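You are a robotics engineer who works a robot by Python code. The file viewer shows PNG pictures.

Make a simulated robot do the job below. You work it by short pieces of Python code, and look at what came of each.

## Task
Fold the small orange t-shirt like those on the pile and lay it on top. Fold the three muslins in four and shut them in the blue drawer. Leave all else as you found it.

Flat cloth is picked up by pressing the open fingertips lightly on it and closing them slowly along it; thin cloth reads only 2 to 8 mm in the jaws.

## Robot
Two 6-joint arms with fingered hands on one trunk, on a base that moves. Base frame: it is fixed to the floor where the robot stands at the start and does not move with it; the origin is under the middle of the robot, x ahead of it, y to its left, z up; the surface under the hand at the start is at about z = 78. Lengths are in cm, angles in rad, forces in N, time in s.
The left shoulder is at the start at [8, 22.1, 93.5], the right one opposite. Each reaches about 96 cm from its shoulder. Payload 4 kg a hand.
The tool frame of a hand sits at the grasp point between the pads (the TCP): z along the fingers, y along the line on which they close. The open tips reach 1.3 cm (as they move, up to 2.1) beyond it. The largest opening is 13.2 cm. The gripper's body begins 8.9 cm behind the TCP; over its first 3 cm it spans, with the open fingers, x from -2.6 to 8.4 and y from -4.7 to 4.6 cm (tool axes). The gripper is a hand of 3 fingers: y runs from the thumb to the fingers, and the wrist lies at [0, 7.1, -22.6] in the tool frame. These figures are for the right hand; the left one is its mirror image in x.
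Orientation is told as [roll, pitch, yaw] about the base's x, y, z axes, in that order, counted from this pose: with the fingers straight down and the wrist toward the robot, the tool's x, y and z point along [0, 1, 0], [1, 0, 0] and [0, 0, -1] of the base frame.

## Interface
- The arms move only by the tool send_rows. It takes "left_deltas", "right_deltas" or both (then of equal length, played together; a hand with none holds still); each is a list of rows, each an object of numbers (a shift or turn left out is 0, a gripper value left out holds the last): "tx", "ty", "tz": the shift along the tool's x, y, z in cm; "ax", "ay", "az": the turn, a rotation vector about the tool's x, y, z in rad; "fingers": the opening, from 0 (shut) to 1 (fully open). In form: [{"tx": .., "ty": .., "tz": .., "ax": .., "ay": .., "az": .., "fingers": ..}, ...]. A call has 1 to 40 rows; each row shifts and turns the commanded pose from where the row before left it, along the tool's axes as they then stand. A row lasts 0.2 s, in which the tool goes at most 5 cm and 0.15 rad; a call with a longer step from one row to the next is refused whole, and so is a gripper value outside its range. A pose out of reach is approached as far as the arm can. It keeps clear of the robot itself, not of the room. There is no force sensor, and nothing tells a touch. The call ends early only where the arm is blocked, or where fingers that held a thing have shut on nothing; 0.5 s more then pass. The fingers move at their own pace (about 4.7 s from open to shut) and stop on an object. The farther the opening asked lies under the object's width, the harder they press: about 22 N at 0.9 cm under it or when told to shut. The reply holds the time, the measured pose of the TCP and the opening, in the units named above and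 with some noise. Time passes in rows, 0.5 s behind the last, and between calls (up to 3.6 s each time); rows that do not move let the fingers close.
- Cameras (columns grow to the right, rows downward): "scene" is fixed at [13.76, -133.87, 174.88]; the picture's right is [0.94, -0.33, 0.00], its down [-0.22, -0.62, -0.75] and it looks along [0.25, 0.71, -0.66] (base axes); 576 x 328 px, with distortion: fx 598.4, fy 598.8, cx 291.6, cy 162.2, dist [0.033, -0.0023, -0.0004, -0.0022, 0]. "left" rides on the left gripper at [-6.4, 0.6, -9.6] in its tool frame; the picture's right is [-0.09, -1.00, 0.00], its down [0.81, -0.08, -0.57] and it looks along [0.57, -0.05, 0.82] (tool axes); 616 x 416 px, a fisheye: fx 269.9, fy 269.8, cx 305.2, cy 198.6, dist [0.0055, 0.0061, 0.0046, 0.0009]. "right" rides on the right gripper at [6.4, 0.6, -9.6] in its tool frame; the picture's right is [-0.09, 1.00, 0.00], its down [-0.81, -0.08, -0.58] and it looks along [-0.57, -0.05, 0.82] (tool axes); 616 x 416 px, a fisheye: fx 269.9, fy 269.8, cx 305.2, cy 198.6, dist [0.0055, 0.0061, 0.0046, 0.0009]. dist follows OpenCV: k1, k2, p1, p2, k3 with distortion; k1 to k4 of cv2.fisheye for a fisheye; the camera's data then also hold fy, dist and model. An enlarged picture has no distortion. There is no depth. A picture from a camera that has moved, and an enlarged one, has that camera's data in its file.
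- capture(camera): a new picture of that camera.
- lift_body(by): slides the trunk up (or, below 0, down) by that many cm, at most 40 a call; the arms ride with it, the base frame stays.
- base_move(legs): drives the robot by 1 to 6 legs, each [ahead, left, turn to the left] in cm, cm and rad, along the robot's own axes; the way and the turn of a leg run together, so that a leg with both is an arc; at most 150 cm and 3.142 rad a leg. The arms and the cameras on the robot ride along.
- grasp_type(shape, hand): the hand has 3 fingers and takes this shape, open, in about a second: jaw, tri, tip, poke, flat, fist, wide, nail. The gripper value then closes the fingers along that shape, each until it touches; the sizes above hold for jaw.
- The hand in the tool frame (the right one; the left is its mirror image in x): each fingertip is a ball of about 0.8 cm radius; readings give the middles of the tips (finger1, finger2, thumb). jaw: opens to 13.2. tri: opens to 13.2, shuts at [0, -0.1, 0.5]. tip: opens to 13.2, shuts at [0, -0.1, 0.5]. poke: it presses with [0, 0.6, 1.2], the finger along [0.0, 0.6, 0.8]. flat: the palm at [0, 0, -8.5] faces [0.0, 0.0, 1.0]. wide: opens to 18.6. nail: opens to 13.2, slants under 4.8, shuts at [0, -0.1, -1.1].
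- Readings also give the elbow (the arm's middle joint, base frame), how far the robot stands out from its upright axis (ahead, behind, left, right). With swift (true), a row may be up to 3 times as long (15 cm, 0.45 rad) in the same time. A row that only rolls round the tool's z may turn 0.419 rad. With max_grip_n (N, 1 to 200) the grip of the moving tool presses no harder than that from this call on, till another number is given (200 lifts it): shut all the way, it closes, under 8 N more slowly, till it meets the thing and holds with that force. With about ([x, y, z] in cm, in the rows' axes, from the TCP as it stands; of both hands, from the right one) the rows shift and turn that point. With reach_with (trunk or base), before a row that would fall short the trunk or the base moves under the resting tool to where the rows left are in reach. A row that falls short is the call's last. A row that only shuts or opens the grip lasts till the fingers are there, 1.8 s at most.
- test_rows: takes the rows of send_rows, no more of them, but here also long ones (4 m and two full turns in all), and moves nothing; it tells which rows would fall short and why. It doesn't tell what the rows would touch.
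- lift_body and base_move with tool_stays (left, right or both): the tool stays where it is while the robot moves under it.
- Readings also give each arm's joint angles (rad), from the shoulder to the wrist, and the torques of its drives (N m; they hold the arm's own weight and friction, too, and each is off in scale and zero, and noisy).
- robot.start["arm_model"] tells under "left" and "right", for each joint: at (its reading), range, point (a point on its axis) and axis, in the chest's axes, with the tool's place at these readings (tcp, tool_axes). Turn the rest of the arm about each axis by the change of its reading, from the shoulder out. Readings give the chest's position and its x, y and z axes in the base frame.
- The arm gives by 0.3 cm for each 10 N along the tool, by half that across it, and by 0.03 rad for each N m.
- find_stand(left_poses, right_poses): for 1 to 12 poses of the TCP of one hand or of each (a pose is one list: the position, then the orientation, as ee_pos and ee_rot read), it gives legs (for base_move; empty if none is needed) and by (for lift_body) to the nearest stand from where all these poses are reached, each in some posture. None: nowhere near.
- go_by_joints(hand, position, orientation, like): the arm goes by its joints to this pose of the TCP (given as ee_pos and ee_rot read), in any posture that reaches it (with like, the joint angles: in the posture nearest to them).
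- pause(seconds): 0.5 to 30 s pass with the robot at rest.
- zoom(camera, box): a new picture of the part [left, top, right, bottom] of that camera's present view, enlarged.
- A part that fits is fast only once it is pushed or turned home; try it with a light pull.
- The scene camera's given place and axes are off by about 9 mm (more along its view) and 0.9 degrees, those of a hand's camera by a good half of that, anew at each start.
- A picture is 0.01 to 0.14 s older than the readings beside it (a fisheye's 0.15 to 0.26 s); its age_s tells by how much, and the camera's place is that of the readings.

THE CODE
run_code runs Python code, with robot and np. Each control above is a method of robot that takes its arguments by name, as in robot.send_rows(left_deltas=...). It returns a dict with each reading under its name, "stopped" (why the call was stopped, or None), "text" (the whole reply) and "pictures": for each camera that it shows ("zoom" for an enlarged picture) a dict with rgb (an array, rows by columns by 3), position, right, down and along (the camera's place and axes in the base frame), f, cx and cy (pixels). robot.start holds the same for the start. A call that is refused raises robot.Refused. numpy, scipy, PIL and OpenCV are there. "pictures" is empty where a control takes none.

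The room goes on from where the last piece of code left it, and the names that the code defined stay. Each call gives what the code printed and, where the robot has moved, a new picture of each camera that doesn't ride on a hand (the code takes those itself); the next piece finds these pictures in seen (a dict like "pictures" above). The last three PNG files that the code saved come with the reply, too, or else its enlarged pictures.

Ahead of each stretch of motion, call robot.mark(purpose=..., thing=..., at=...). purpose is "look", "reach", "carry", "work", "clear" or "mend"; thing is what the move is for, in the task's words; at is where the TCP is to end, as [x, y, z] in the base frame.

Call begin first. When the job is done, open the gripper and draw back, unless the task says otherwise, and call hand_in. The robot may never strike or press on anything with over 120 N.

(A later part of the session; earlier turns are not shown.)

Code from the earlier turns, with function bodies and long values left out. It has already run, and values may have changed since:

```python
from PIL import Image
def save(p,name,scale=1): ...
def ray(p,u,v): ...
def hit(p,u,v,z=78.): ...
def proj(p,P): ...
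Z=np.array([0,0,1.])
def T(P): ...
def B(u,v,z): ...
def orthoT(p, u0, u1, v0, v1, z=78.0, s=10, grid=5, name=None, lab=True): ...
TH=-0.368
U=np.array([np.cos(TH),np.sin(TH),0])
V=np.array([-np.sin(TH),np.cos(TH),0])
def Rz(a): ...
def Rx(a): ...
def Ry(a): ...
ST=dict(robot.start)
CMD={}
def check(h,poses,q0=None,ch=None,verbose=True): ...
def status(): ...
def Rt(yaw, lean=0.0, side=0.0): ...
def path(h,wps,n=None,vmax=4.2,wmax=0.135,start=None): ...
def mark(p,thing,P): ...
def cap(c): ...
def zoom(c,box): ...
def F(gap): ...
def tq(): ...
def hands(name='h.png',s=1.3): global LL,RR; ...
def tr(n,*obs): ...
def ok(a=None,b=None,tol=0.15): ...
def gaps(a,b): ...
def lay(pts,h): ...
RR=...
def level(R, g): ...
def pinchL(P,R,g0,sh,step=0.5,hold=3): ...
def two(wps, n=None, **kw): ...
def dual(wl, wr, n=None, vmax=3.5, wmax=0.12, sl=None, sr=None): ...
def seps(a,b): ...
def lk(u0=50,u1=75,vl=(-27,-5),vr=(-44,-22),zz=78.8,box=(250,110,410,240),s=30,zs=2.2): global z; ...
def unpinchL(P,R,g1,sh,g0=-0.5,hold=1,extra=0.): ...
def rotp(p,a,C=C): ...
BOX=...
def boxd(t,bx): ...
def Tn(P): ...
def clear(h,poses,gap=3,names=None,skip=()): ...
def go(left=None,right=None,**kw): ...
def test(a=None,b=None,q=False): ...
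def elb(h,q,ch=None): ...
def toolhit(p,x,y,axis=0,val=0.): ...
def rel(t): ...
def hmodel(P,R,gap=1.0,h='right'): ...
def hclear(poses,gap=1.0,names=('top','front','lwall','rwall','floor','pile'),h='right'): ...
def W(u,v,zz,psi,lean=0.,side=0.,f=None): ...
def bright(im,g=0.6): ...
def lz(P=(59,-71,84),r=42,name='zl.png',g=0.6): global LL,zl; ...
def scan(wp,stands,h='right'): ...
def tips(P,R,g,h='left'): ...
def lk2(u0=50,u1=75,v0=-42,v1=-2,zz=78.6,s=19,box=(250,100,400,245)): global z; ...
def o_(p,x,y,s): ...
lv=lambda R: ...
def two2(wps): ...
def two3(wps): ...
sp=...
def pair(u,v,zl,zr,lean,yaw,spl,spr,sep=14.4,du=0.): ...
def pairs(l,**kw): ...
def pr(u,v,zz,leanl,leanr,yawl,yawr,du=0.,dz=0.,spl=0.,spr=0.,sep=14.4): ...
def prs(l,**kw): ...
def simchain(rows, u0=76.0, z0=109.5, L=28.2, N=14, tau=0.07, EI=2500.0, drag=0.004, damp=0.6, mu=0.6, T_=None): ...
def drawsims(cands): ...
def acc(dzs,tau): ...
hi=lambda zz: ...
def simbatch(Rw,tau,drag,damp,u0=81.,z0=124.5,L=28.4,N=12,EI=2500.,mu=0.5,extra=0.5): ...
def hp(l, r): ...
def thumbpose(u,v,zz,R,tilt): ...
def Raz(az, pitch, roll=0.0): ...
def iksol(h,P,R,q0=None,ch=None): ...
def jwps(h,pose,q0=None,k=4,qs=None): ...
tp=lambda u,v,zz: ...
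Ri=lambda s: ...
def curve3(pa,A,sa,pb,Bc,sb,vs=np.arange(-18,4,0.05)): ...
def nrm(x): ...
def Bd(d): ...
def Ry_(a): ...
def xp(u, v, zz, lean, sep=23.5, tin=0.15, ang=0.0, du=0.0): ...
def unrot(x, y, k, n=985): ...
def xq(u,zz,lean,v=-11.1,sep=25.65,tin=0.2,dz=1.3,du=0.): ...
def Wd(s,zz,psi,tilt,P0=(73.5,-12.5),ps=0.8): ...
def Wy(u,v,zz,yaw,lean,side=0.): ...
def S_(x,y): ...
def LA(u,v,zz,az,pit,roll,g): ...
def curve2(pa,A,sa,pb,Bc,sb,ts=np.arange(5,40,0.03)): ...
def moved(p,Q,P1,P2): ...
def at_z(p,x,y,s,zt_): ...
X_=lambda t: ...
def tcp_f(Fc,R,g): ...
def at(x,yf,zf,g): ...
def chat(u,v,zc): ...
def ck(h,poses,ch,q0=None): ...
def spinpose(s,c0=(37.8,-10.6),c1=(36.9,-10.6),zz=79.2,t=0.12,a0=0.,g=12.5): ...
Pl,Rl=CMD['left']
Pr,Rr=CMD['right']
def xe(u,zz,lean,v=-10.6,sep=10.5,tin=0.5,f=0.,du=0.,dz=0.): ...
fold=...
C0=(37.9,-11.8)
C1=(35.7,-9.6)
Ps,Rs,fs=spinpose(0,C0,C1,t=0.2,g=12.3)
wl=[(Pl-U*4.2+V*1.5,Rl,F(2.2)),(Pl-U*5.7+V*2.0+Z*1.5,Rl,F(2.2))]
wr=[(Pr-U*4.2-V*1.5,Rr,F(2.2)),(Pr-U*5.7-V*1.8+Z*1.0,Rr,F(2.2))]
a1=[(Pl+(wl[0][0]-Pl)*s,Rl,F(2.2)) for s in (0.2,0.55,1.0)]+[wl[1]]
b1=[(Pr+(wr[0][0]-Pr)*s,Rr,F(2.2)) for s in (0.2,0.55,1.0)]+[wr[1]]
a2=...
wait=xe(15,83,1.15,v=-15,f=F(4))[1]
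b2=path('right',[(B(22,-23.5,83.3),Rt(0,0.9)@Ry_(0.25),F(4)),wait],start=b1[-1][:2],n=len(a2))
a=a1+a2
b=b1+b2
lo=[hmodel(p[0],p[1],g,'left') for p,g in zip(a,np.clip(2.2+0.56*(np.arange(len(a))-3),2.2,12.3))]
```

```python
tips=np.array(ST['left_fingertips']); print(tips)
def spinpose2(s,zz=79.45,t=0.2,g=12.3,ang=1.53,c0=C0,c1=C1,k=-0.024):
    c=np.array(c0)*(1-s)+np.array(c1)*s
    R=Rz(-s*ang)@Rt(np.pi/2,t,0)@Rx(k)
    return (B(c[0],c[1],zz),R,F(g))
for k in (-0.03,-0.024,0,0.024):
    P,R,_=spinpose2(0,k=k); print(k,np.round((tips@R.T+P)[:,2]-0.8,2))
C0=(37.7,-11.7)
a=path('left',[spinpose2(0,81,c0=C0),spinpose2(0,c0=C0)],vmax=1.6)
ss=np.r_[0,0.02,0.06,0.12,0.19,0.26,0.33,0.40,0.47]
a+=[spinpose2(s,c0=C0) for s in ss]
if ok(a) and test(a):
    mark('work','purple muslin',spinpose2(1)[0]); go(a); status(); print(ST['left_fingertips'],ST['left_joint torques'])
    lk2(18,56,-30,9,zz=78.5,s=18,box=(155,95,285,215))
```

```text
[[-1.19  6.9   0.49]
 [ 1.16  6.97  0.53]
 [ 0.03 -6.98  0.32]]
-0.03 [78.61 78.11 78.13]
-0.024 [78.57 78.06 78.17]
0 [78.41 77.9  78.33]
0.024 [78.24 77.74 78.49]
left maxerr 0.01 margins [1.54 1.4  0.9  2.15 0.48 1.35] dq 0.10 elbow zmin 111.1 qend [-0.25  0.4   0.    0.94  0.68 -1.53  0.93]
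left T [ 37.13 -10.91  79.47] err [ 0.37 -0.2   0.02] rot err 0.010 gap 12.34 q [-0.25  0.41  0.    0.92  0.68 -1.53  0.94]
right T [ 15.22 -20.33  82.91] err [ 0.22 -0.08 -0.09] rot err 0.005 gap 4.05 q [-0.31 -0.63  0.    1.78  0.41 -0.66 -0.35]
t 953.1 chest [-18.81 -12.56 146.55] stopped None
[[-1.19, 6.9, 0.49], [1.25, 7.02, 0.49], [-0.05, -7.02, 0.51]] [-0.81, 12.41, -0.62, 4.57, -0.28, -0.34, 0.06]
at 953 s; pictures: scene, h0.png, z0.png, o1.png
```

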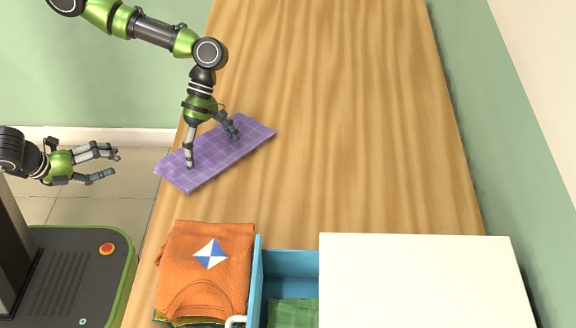

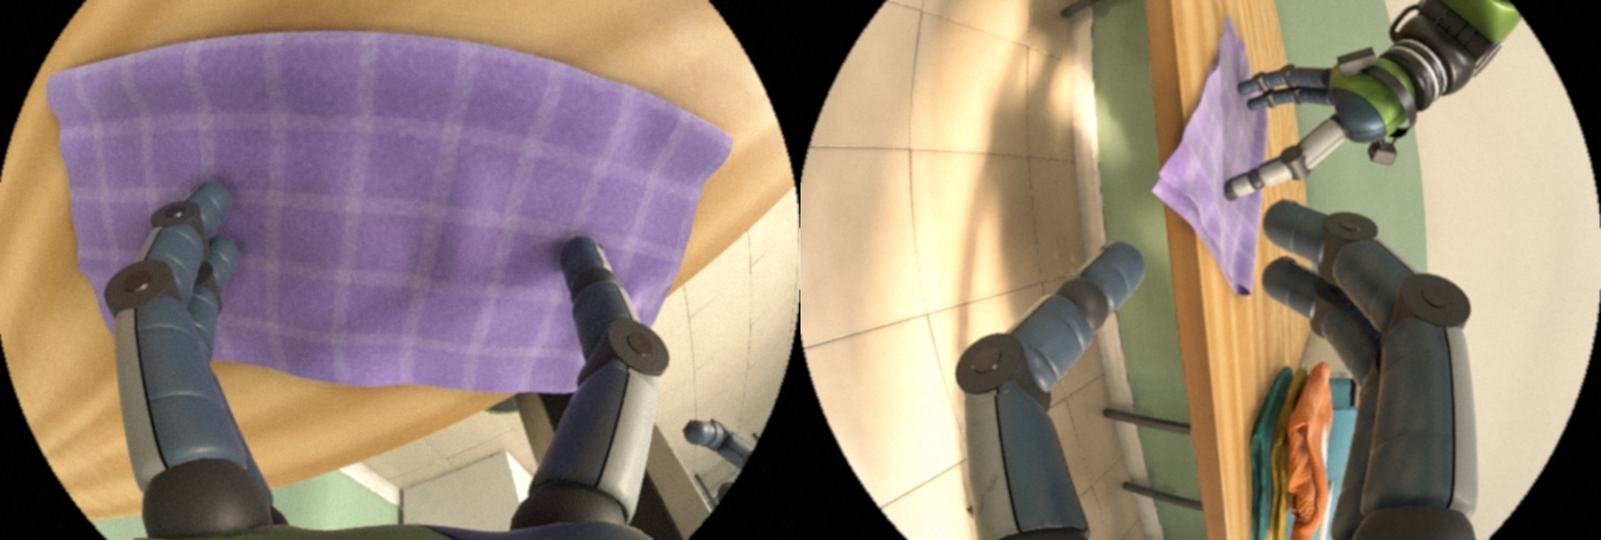

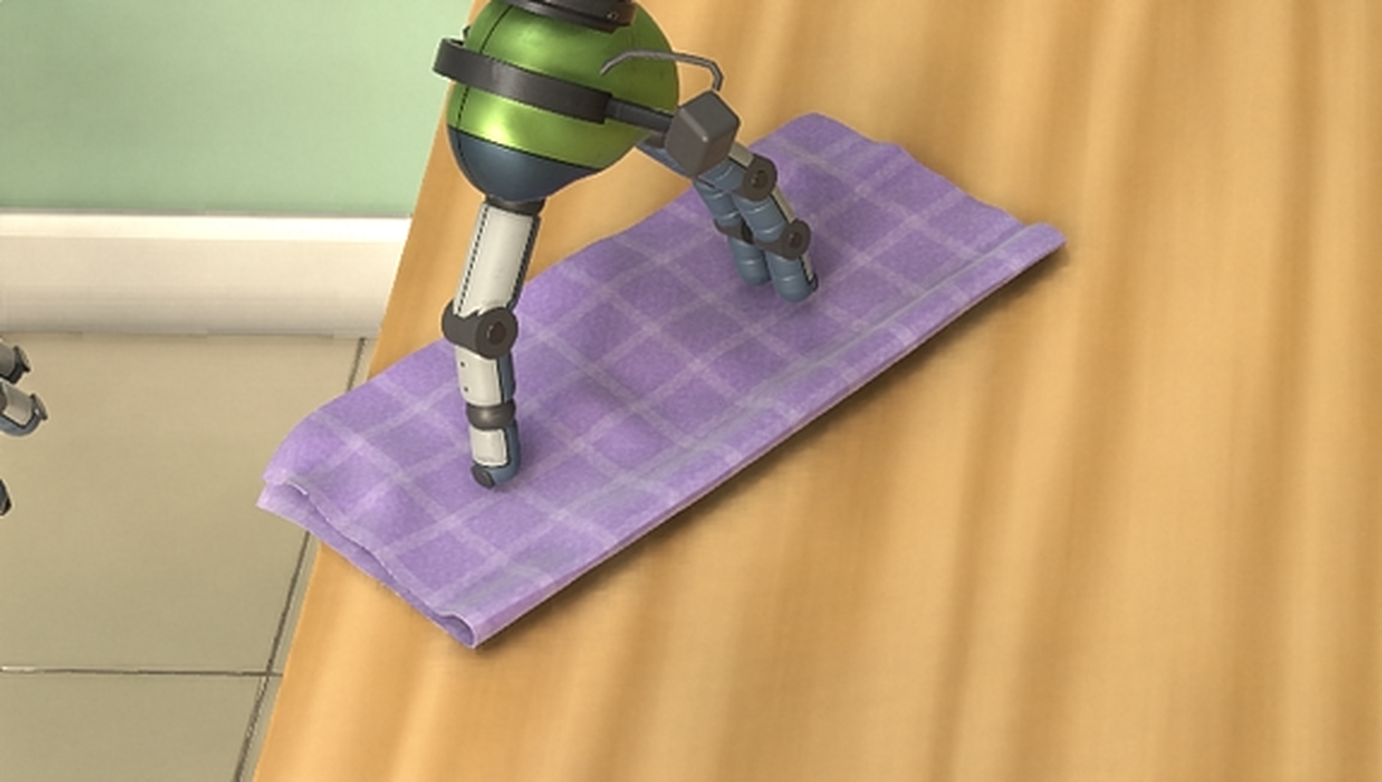

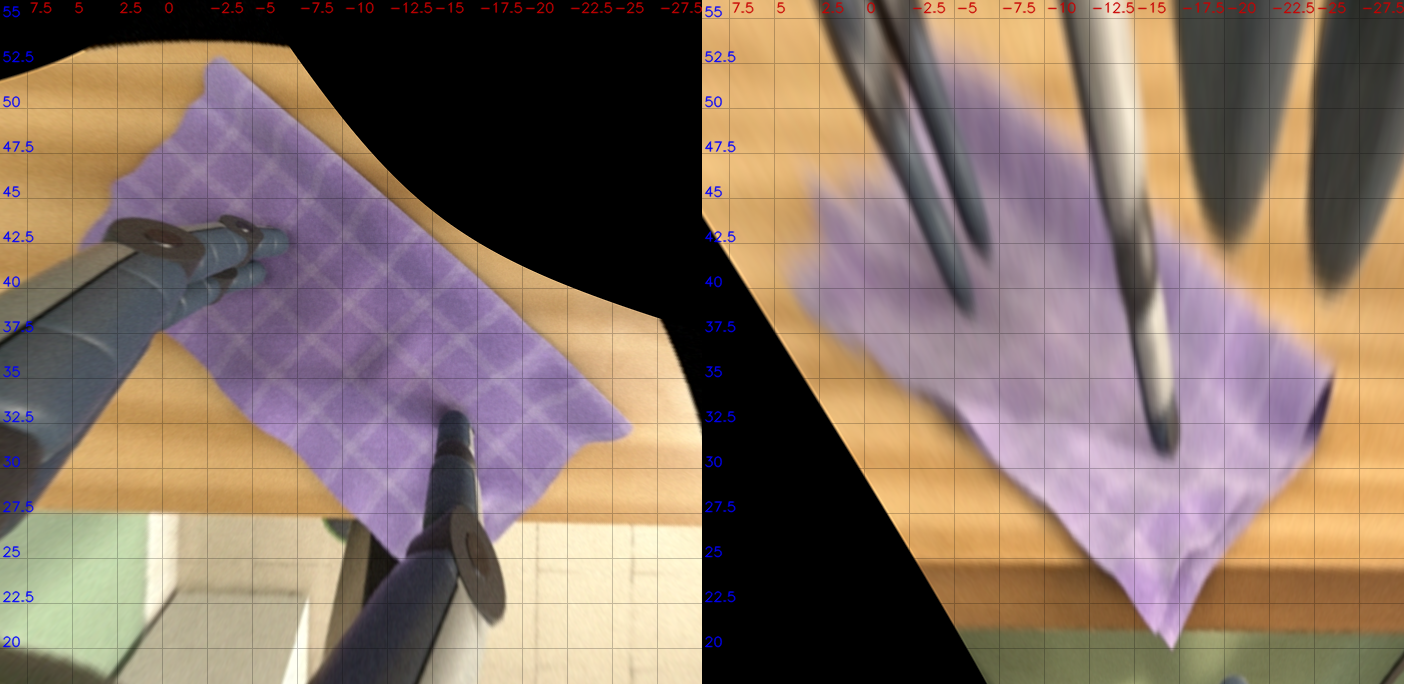

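```python
ss=[0.5,0.55,0.62,0.69,0.76,0.83,0.9,0.96,0.99,1.0]
a=[]
for s in ss:
    P,R,f=spinpose2(s,c0=C0); a.append((P-U*0.6*(s-0.47)/0.53,R,f))
if ok(a) and test(a):
    go(a); status()
    lk2(17,56,-24,5,zz=78.5,s=20,box=(150,95,280,205))
```

```text
left maxerr 0.02 margins [1.6  1.56 0.58 2.19 0.2  2.11] dq 0.10 elbow zmin 113.7 qend [-0.27  0.59  0.    0.62  0.36 -1.81  0.22]
left T [35.5  -9.79 79.48] err [ 0.4  -0.19  0.03] rot err 0.008 gap 12.39 q [-0.27  0.6   0.    0.6   0.36 -1.81  0.22]
right T [ 15.22 -20.33  82.92] err [ 0.22 -0.08 -0.08] rot err 0.005 gap 4.05 q [-0.31 -0.63  0.    1.78  0.41 -0.66 -0.35]
t 955.8 chest [-18.78 -12.56 146.55] stopped None
at 956 s; pictures: scene, h0.png, z0.png, o1.png
```

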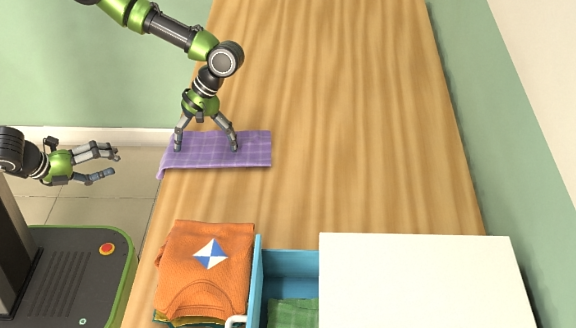

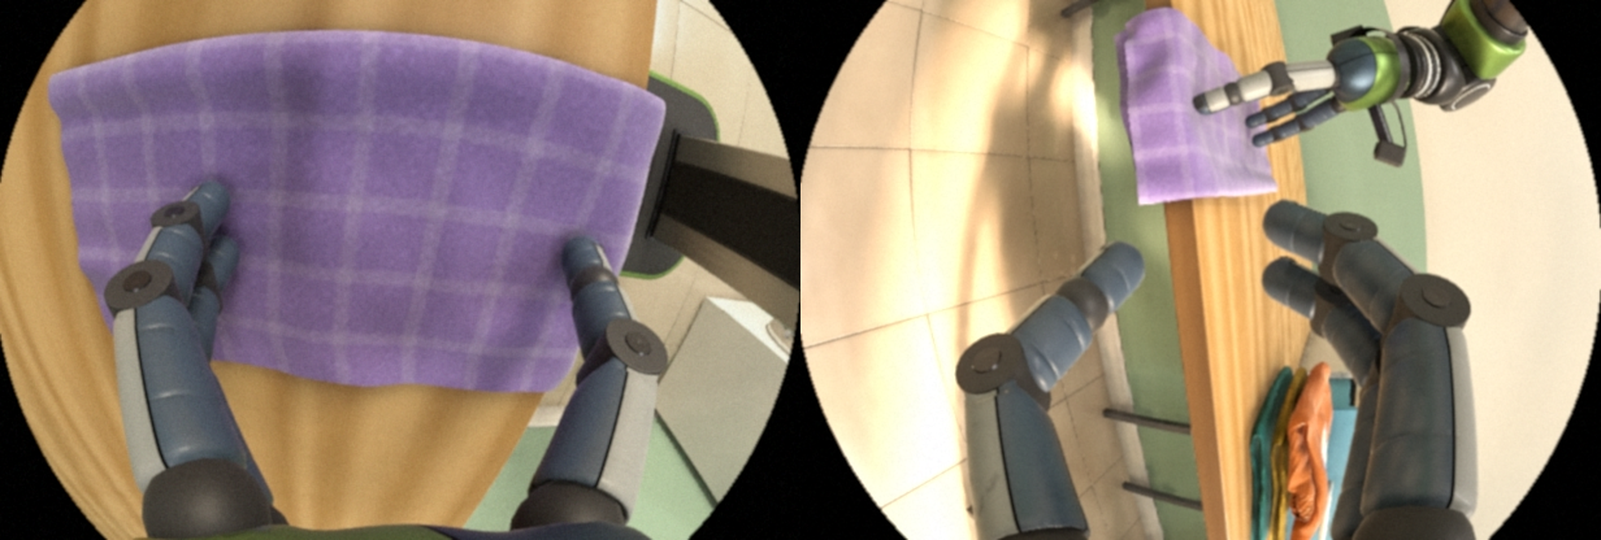

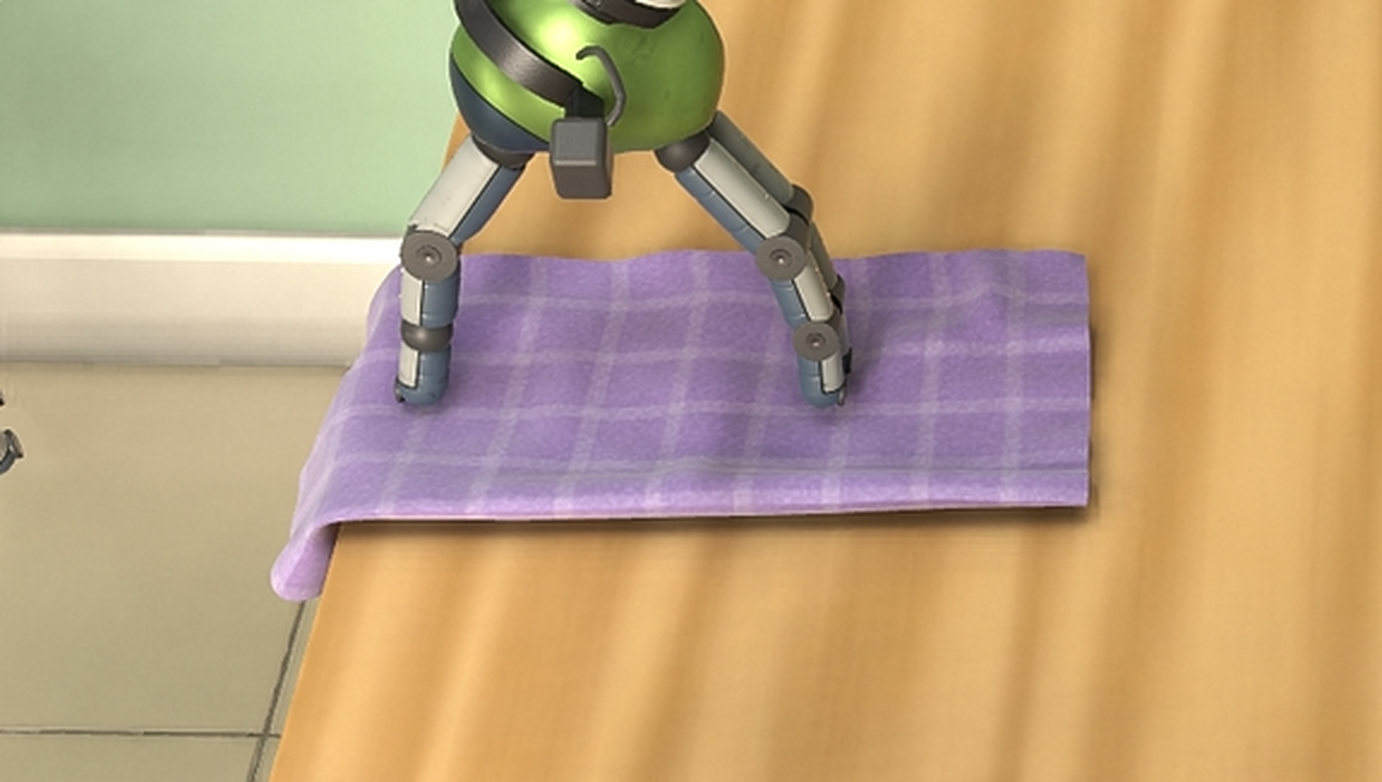

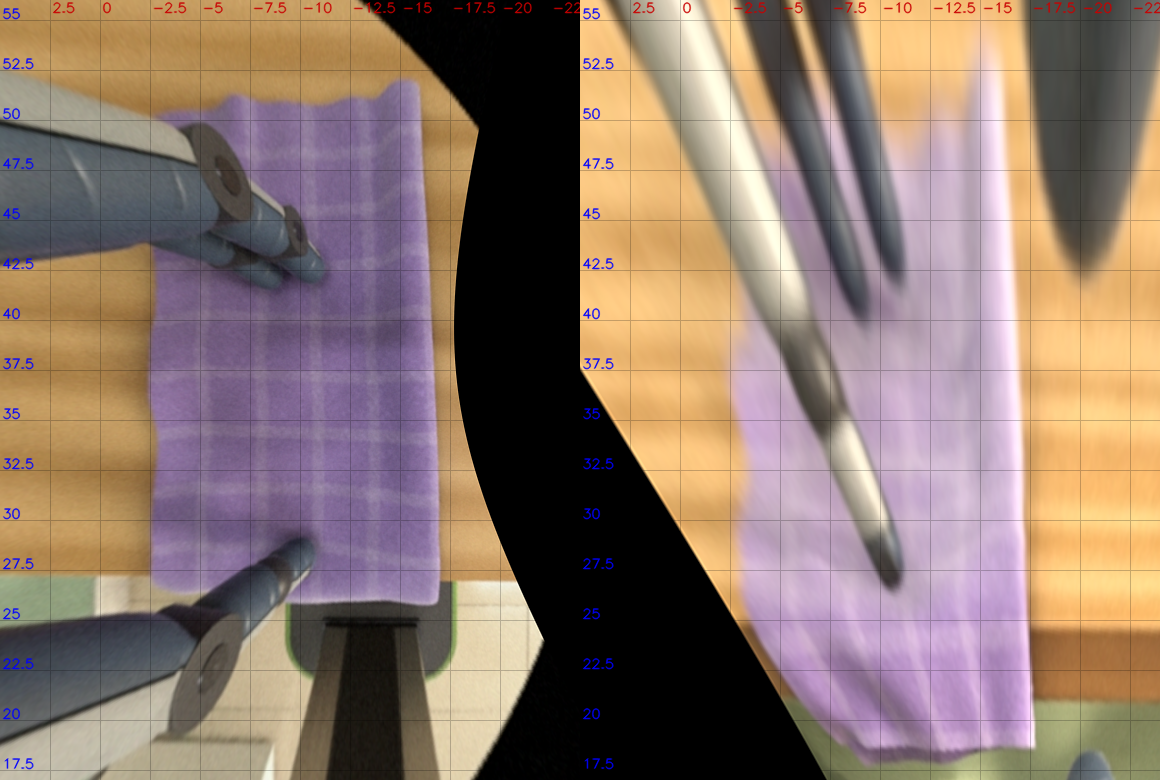

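```python
c=proj(RR,B(26,-11,77))[0]; print(c)
zr=zoom('right',(c[0]-95,0,c[0]+95,190)); save(zr,'zr.png',2)
z=zoom('scene',(145,135,205,195)); save(z,'z0.png',2)
print(zr['rgb'].shape,z['rgb'].shape)
```

```text
[284.337  85.033]
(616, 616, 3) (326, 576, 3)
at 956 s; pictures: zr.png, z0.png
```

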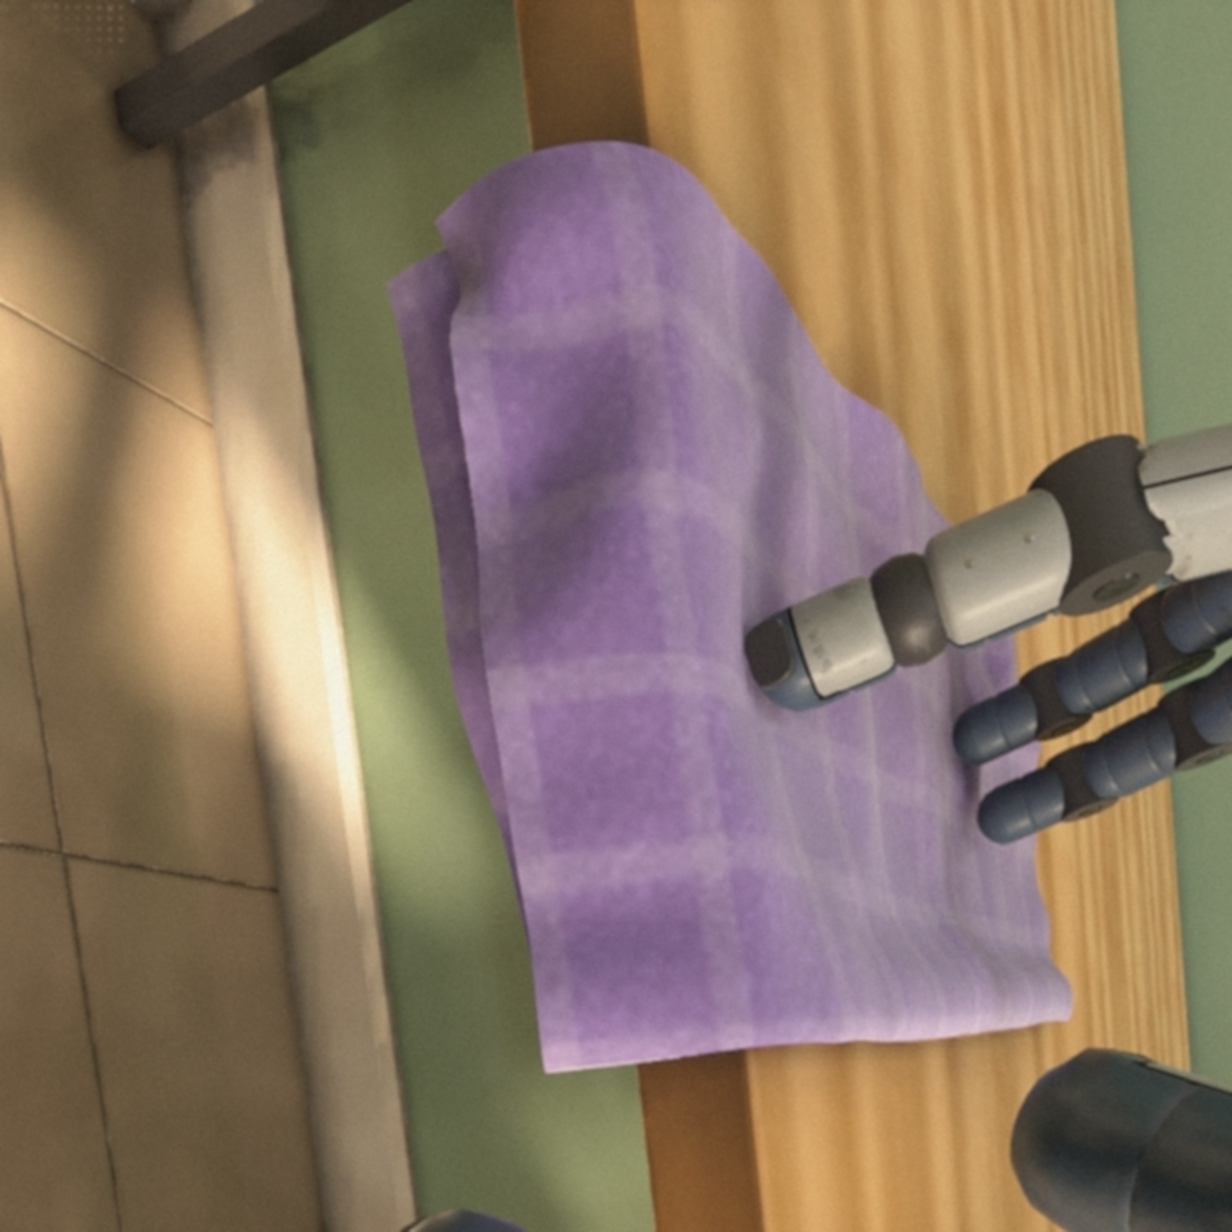

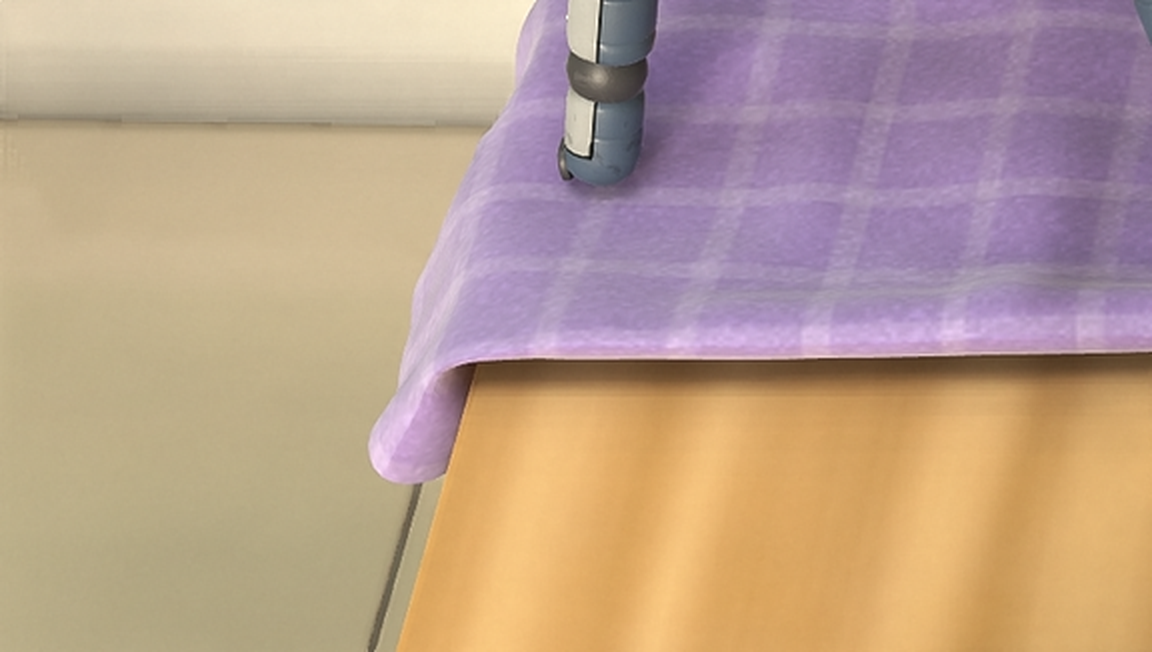

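```python
tr('fold corner',o_(zr,545,1072,2),o_(z,385,472,2))
tr('edge@cloth',o_(zr,748,1050,2),o_(z,476,364,2))
for p,xy in ((z,(476,364)),(z,(398,650)),(zr,(748,1050)),(zr,(762,1230)),(zr,(636,0)),(zr,(648,145))):
    o=o_(p,*xy,2); print(xy,T(hit(o[0],o[1],o[2],78.)))
def hitu(p,x,y,u):
    d=T(ray(p,x,y)); o=T(np.array(p['position'],float)); return o+d*(u-o[0])/d[0]
for xy in ((748,1050),(638,1068),(530,150),(648,145),(545,1072),(388,285),(436,222),(450,330),(487,680),(452,690)):
    o=o_(zr,*xy,2); print(xy,[np.round(hitu(*o,u),1) for u in (26.5,25.5,24.5)])
print(T(zr['position']))
```

```text
fold corner [ 24.01 -17.22  75.25] [0.24 0.24]
edge@cloth [ 26.44 -17.03  78.12] [0.44 0.44]
(476, 364) [ 26.41 -16.27  78.  ]
(398, 650) [ 26.41 -25.18  78.  ]
(748, 1050) [ 25.96 -17.36  78.  ]
(762, 1230) [ 25.71 -20.51  78.  ]
(636, 0) [26.12 -0.5  78.  ]
(648, 145) [25.96 -2.76 78.  ]
(748, 1050) [array([ 26.5, -17.3,  77.8]), array([ 25.5, -17.4,  78.3]), array([ 24.5, -17.4,  78.7])]
(638, 1068) [array([ 26.5, -17.5,  75.4]), array([ 25.5, -17.5,  75.9]), array([ 24.5, -17.6,  76.5])]
(530, 150) [array([26.5, -1.6, 75.5]), array([25.5, -2.4, 76.1]), array([24.5, -3.2, 76.6])]
(648, 145) [array([26.5, -2.3, 77.7]), array([25.5, -3. , 78.2]), array([24.5, -3.8, 78.6])]
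(545, 1072) [array([ 26.5, -17.2,  73.4]), array([ 25.5, -17.2,  74. ]), array([ 24.5, -17.3,  74.7])]
(388, 285) [array([26.5, -2.6, 72.4]), array([25.5, -3.4, 73.1]), array([24.5, -4.1, 73.8])]
(436, 222) [array([26.5, -2. , 73.3]), array([25.5, -2.8, 74. ]), array([24.5, -3.6, 74.6])]
(450, 330) [array([26.5, -3.9, 73.6]), array([25.5, -4.6, 74.3]), array([24.5, -5.3, 74.9])]
(487, 680) [array([26.5, -9.9, 73.3]), array([ 25.5, -10.4,  74. ]), array([ 24.5, -10.8,  74.6])]
(452, 690) [array([26.5, -9.8, 72.6]), array([ 25.5, -10.2,  73.3]), array([ 24.5, -10.7,  73.9])]
[  4.84 -18.72  87.56]
at 956 s; pictures: none, as the robot has not moved
```

```python
P0,R0s=CMD['left']
a=[(P0+(U*1.6+V*0.8)*s,Rz(-0.035*s)@R0s,F(12.3)) for s in (0.25,0.65,0.92,1.0)]
print(ok(a),test(a))
if test(a):
    mark('work','purple muslin',a[-1][0]); go(a); status()
    RR=cap('right'); zr=zoom('right',(189,0,379,190)); save(zr,'zr.png',2)
    z=zoom('scene',(145,135,205,195)); save(z,'z0.png',2)
```

```text
left maxerr 0.01 margins [1.6  1.46 0.36 2.52 0.21 2.8 ] dq 0.08 elbow zmin 118.0 qend [-0.25  0.7   0.    0.4   0.32 -1.73  0.13]
True True
left T [37.02 -9.03 79.45] err [ 0.32 -0.23  0.  ] rot err 0.006 gap 12.31 q [-0.25  0.73  0.    0.35  0.32 -1.71  0.13]
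right T [ 15.21 -20.32  82.92] err [ 0.21 -0.07 -0.08] rot err 0.005 gap 4.05 q [-0.31 -0.63  0.    1.78  0.41 -0.66 -0.35]
t 957.5 chest [-18.81 -12.56 146.55] stopped None
at 958 s; pictures: scene, zr.png, z0.png
```

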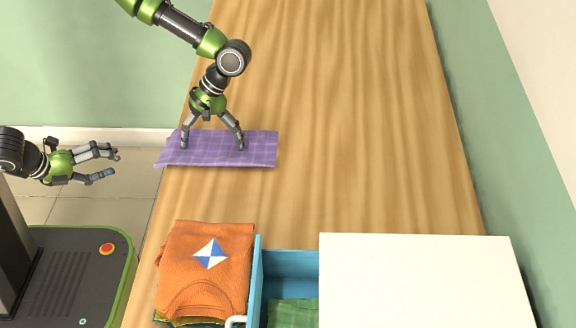

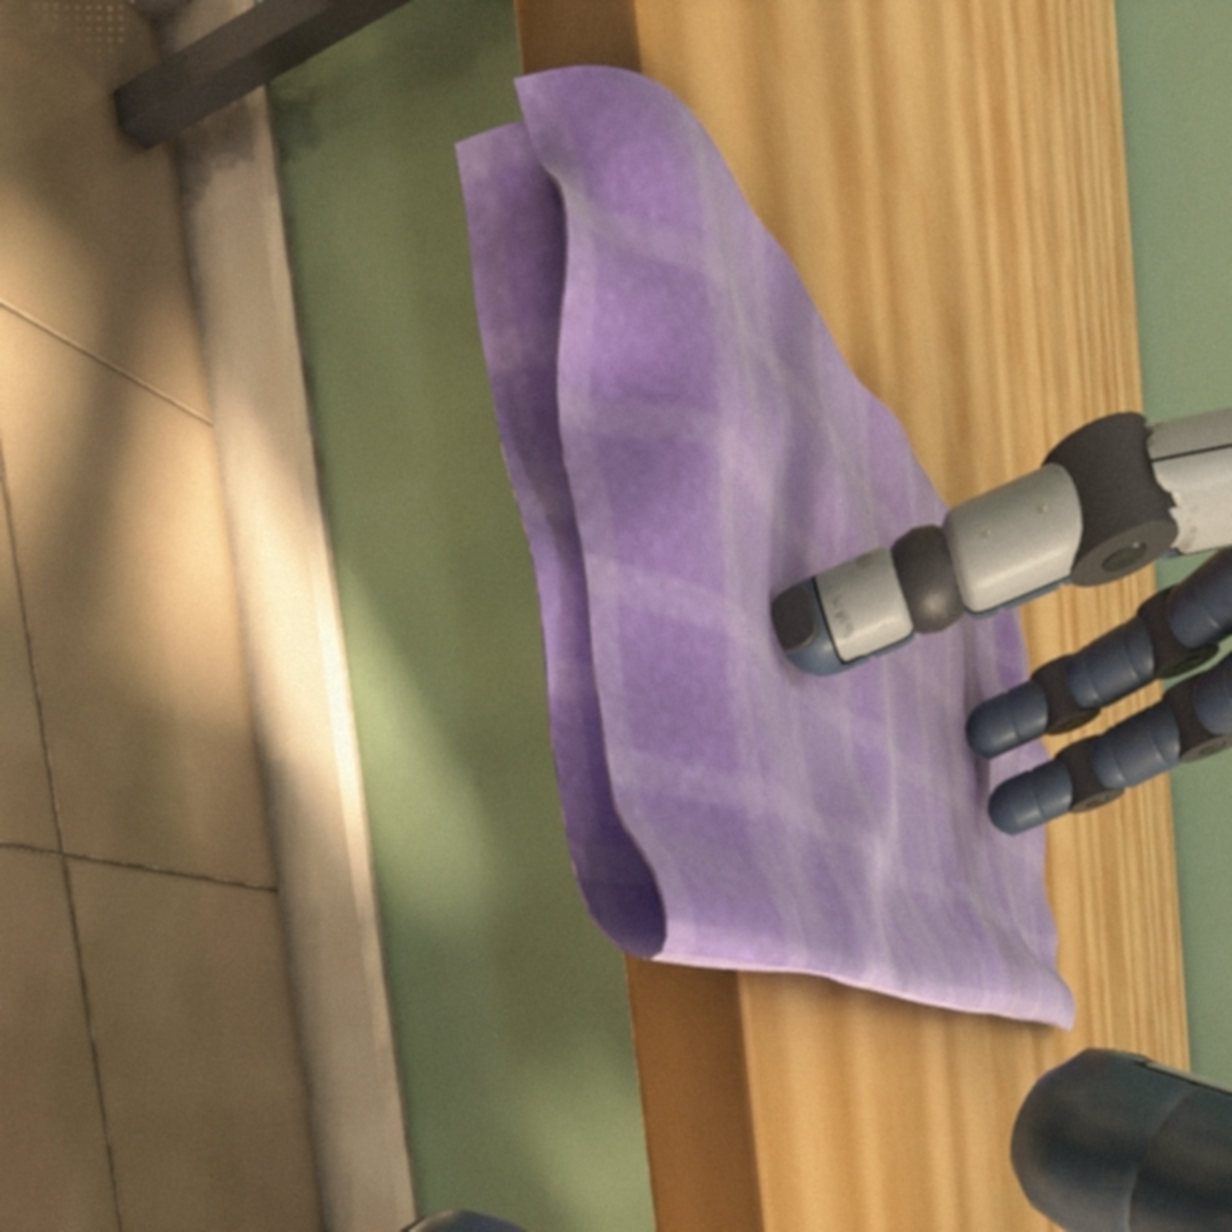

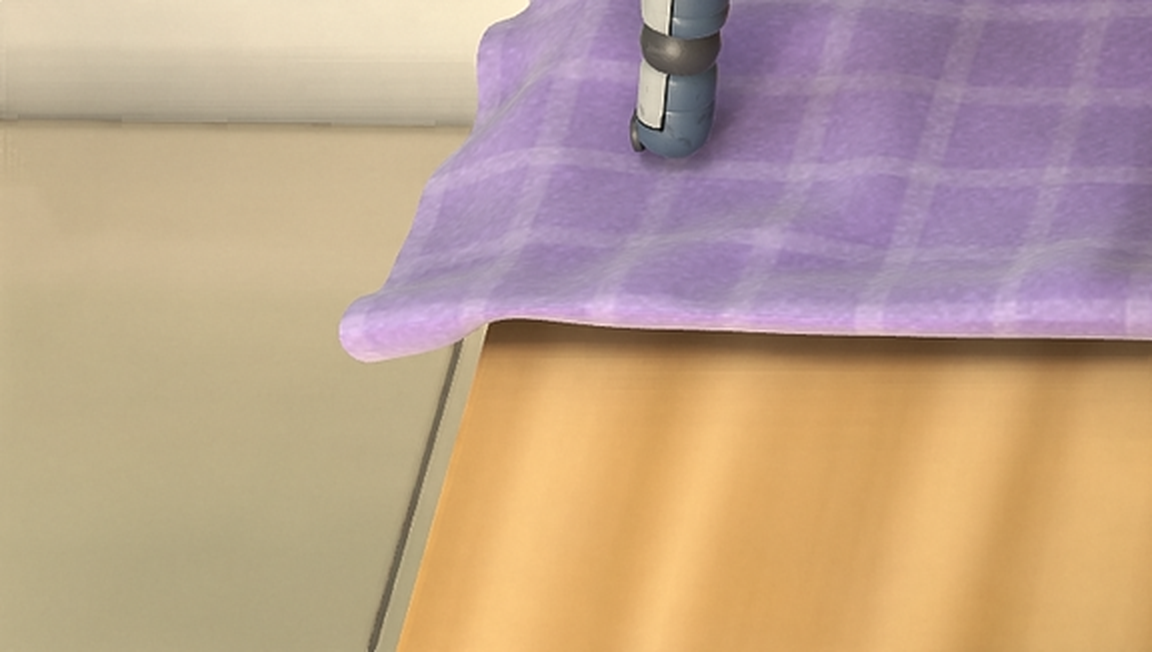

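```python
tr('fold corner',o_(zr,650,958,2),o_(z,347,347,2))
for xy in ((456,146),(515,78),(470,260),(565,210),(490,380),(558,380),(548,640),(575,880),(665,920),(638,72)):
    o=o_(zr,*xy,2); print(xy,[np.round(hitu(*o,u),1) for u in (26.2,25,24,23)])
LL=cap('left'); Image.fromarray(orthoT(LL,18,56,-20,4,z=78.5,s=24,grid=2.5)).save('o1.png')
c=proj(LL,B(25,-5,78))[0]; print(c)
zl=zoom('left',(380,130,540,330)); save(bright(zl['rgb'],0.7),'zl.png',1.6)
```

```text
fold corner [ 23.35 -15.79  77.82] [0.16 0.16]
(456, 146) [array([26.2, -1.3, 74.4]), array([25. , -2.3, 75.2]), array([24. , -3.1, 75.8]), array([23. , -3.9, 76.4])]
(515, 78) [array([26.2, -0.7, 75.7]), array([25. , -1.7, 76.3]), array([24. , -2.6, 76.9]), array([23. , -3.4, 77.5])]
(470, 260) [array([26.2, -3. , 74.2]), array([25. , -3.9, 75. ]), array([24. , -4.6, 75.6]), array([23. , -5.3, 76.2])]
(565, 210) [array([26.2, -2.8, 76.3]), array([25. , -3.7, 76.9]), array([24. , -4.5, 77.5]), array([23. , -5.2, 78. ])]
(490, 380) [array([26.2, -5. , 74.5]), array([25. , -5.8, 75.2]), array([24. , -6.4, 75.8]), array([23. , -7.1, 76.4])]
(558, 380) [array([26.2, -5.4, 75.6]), array([25. , -6.1, 76.3]), array([24. , -6.8, 76.9]), array([23. , -7.4, 77.4])]
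(548, 640) [array([26.2, -9.7, 74.9]), array([ 25. , -10.2,  75.6]), array([ 24. , -10.7,  76.2]), array([ 23. , -11.1,  76.8])]
(575, 880) [array([ 26.2, -13.9,  74.9]), array([ 25. , -14.2,  75.6]), array([ 24. , -14.4,  76.2]), array([ 23. , -14.6,  76.8])]
(665, 920) [array([ 26.2, -14.8,  76.6]), array([ 25. , -15. ,  77.3]), array([ 24. , -15.2,  77.8]), array([ 23. , -15.4,  78.3])]
(638, 72) [array([26.2, -1.4, 77.9]), array([25. , -2.4, 78.5]), array([24. , -3.2, 78.9]), array([23. , -4. , 79.4])]
[483.714 253.804]
at 958 s; pictures: o1.png, zl.png
```

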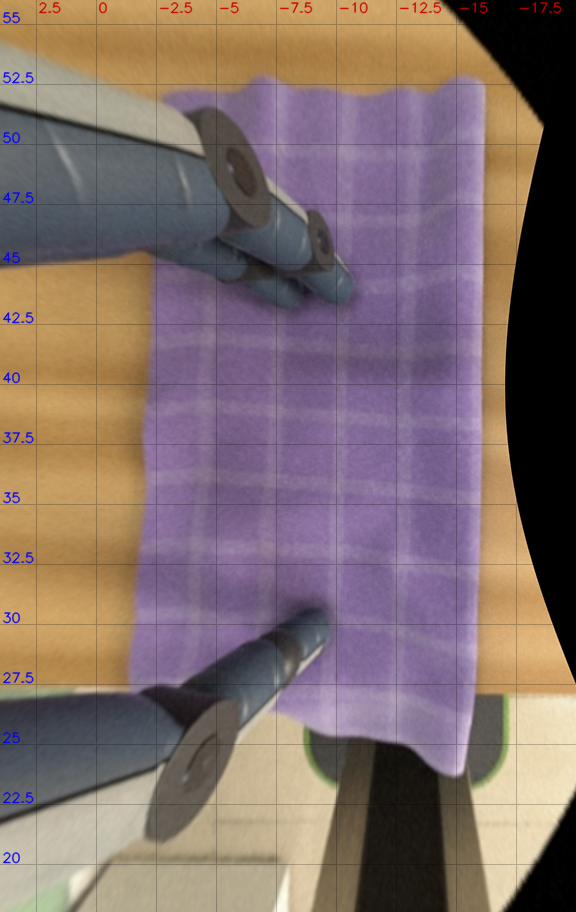

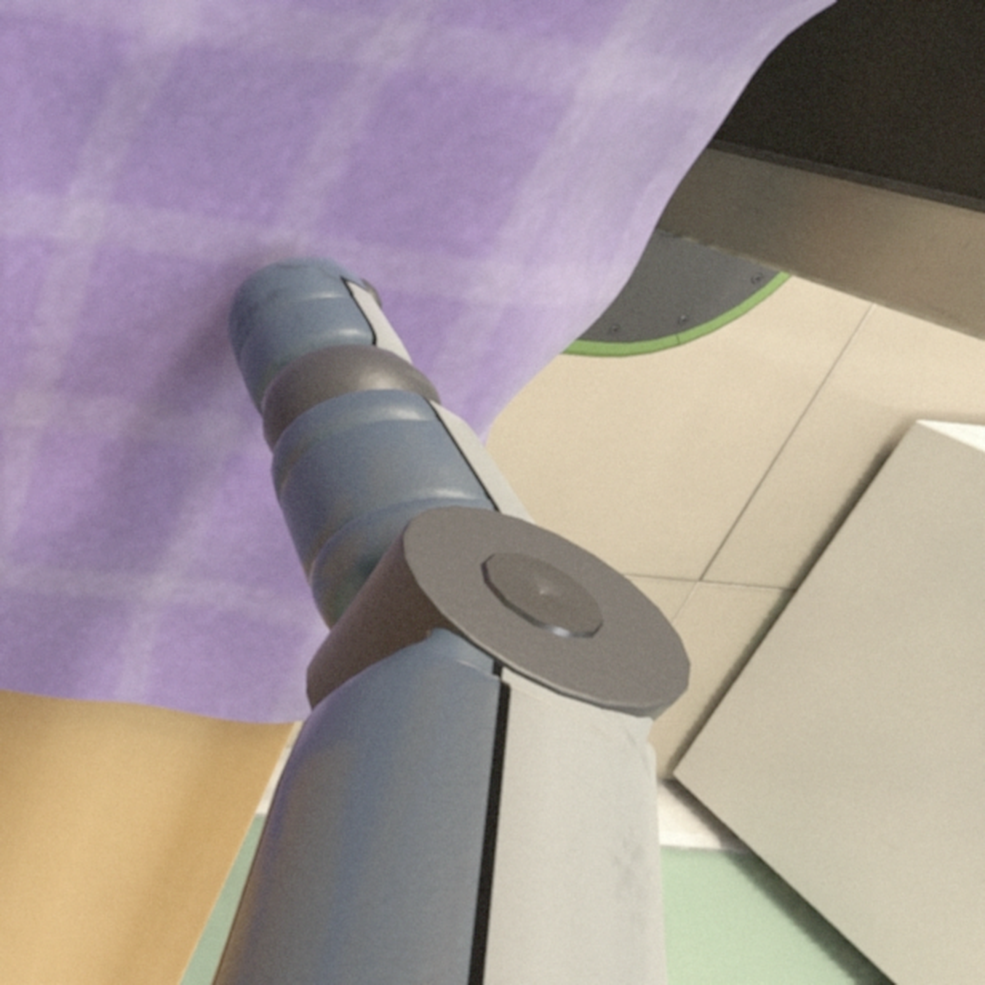

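```python
def Re(h,lean,tin=0.5): return Rt(0,lean)@Ry_(-tin if h=='left' else tin)
def byth(h,u,v,zz,g,lean=1.25,tin=0.5):
    R=Re(h,lean,tin); return (B(u,v,zz)-R@np.array([0,-(g/2+0.85),0.42]),R,F(g))
P0,R0s=CMD['left']
preL=byth('left',21.3,-1.8,74.3,5.0); preR=byth('right',21.0,-15.8,75.3,4.0)
a=path('left',[(P0+Z*3.0-U*0.5,R0s,F(12.3)),(B(32.5,-7,86.5),Rt(0,0.25)@Ry_(-0.25),F(5)),(B(25,-3.5,86.5),Re('left',0.75,0.38),F(5)),(B(20.3,-1.2,81.5),Re('left',1.12,0.47),F(5)),preL],vmax=3.2,wmax=0.11)
b=path('right',[preR],n=10)
b=[(CMD['right'][0],CMD['right'][1],F(4))]*(len(a)-len(b))+b
gs=np.clip(12.3-0.56*np.maximum(np.arange(len(a))-3,0),5,12.3)
BOX['table']=None
TB=np.array([[26.2,100],[-100,60],[75.5,78.]])
print(type(BOX['top']),BOX['top']); del BOX['table']
def tclear(h,poses,gs):
    out=[]
    for p,g in zip(poses,gs):
        t,r=hmodel(p[0],p[1],g,h); d=np.linalg.norm(np.maximum(np.maximum(TB[:,0]-t,t-TB[:,1]),0),axis=1)-r; out.append(d.min())
    return np.round(out,1)
print(len(a),tclear('left',a,gs),gaps(a,b))
if ok(a,b) and test(a,b):
    mark('reach','purple muslin',B(24.5,-3.9,78.5)); go(a,b); status()
    hands('h0.png'); z=zoom('scene',(120,105,220,195)); save(z,'z0.png',2)
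```

```text
<class 'tuple'> ((63.0, 100), (-90.5, -48), (90.2, 91.95))
15 [0.6 2.9 4.6 5.4 5.  4.8 4.9 5.2 5.7 6.1 6.4 6.7 5.8 3.5 2.6] (8.6, 4, 4)
left maxerr 0.87 margins [1.61 0.66 0.48 2.24 0.   2.17] dq 0.38 elbow zmin 108.9 qend [-0.02 -0.41  0.    1.46  0.62 -0.66 -0.83]
right maxerr 0.02 margins [1.42 0.52 0.79 2.46 1.36 2.66] dq 0.04 elbow zmin 110.4 qend [-0.45 -0.39  0.    1.47  0.29 -0.51 -0.19]
NOT OK [np.float64(0.8675632603024775), np.float64(0.015121832567150273)] [(np.float64(2.92), np.float64(0.107)), (np.float64(1.15), np.float64(0.007))]
at 958 s; pictures: none, as the robot has not moved
```

```python
a=path('left',[(P0+Z*2.6-U*0.3,Rz(TH)@Ry(-0.1)@Rz(-TH)@R0s,F(12.3)),(B(33,-7,86.8),Re('left',0.48,0.3),F(5)),(B(25.5,-3.5,87),Re('left',0.85,0.4),F(5)),(B(20.5,-1.2,81.8),Re('left',1.15,0.47),F(5)),preL],vmax=3.2,wmax=0.11)
b=path('right',[preR],n=10)
b=[(CMD['right'][0],CMD['right'][1],F(4))]*(len(a)-len(b))+b
gs=np.clip(12.3-0.56*np.maximum(np.arange(len(a))-3,0),5,12.3)
print(len(a),tclear('left',a,gs),gaps(a,b))
if ok(a,b) and test(a,b):
    mark('reach','purple muslin',B(24.5,-3.9,78.5)); go(a,b); status()
    hands('h0.png'); z=zoom('scene',(120,105,220,195)); save(z,'z0.png',2)
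```

```text
14 [0.4 1.9 3.1 4.  4.4 4.1 4.  4.5 5.2 5.8 6.3 5.9 3.8 2.8] (8.6, 4, 4)
left maxerr 0.02 margins [1.6  0.65 0.57 2.24 0.08 2.17] dq 0.32 elbow zmin 108.9 qend [-0.02 -0.41  0.    1.46  0.62 -0.66 -0.83]
right maxerr 0.02 margins [1.42 0.52 0.79 2.46 1.36 2.66] dq 0.04 elbow zmin 110.4 qend [-0.45 -0.39  0.    1.47  0.29 -0.51 -0.19]
left T [22.29 -1.67 77.56] err [ 0.29 -0.07 -0.04] rot err 0.005 gap 5.0 q [-0.03 -0.4   0.    1.46  0.62 -0.66 -0.83]
right T [ 21.7  -15.96  78.05] err [ 0.16  0.04 -0.07] rot err 0.008 gap 4.05 q [-0.44 -0.39  0.    1.47  0.3  -0.52 -0.21]
t 960.8 chest [-18.88 -12.48 146.55] stopped None
at 961 s; pictures: scene, h0.png, z0.png
```

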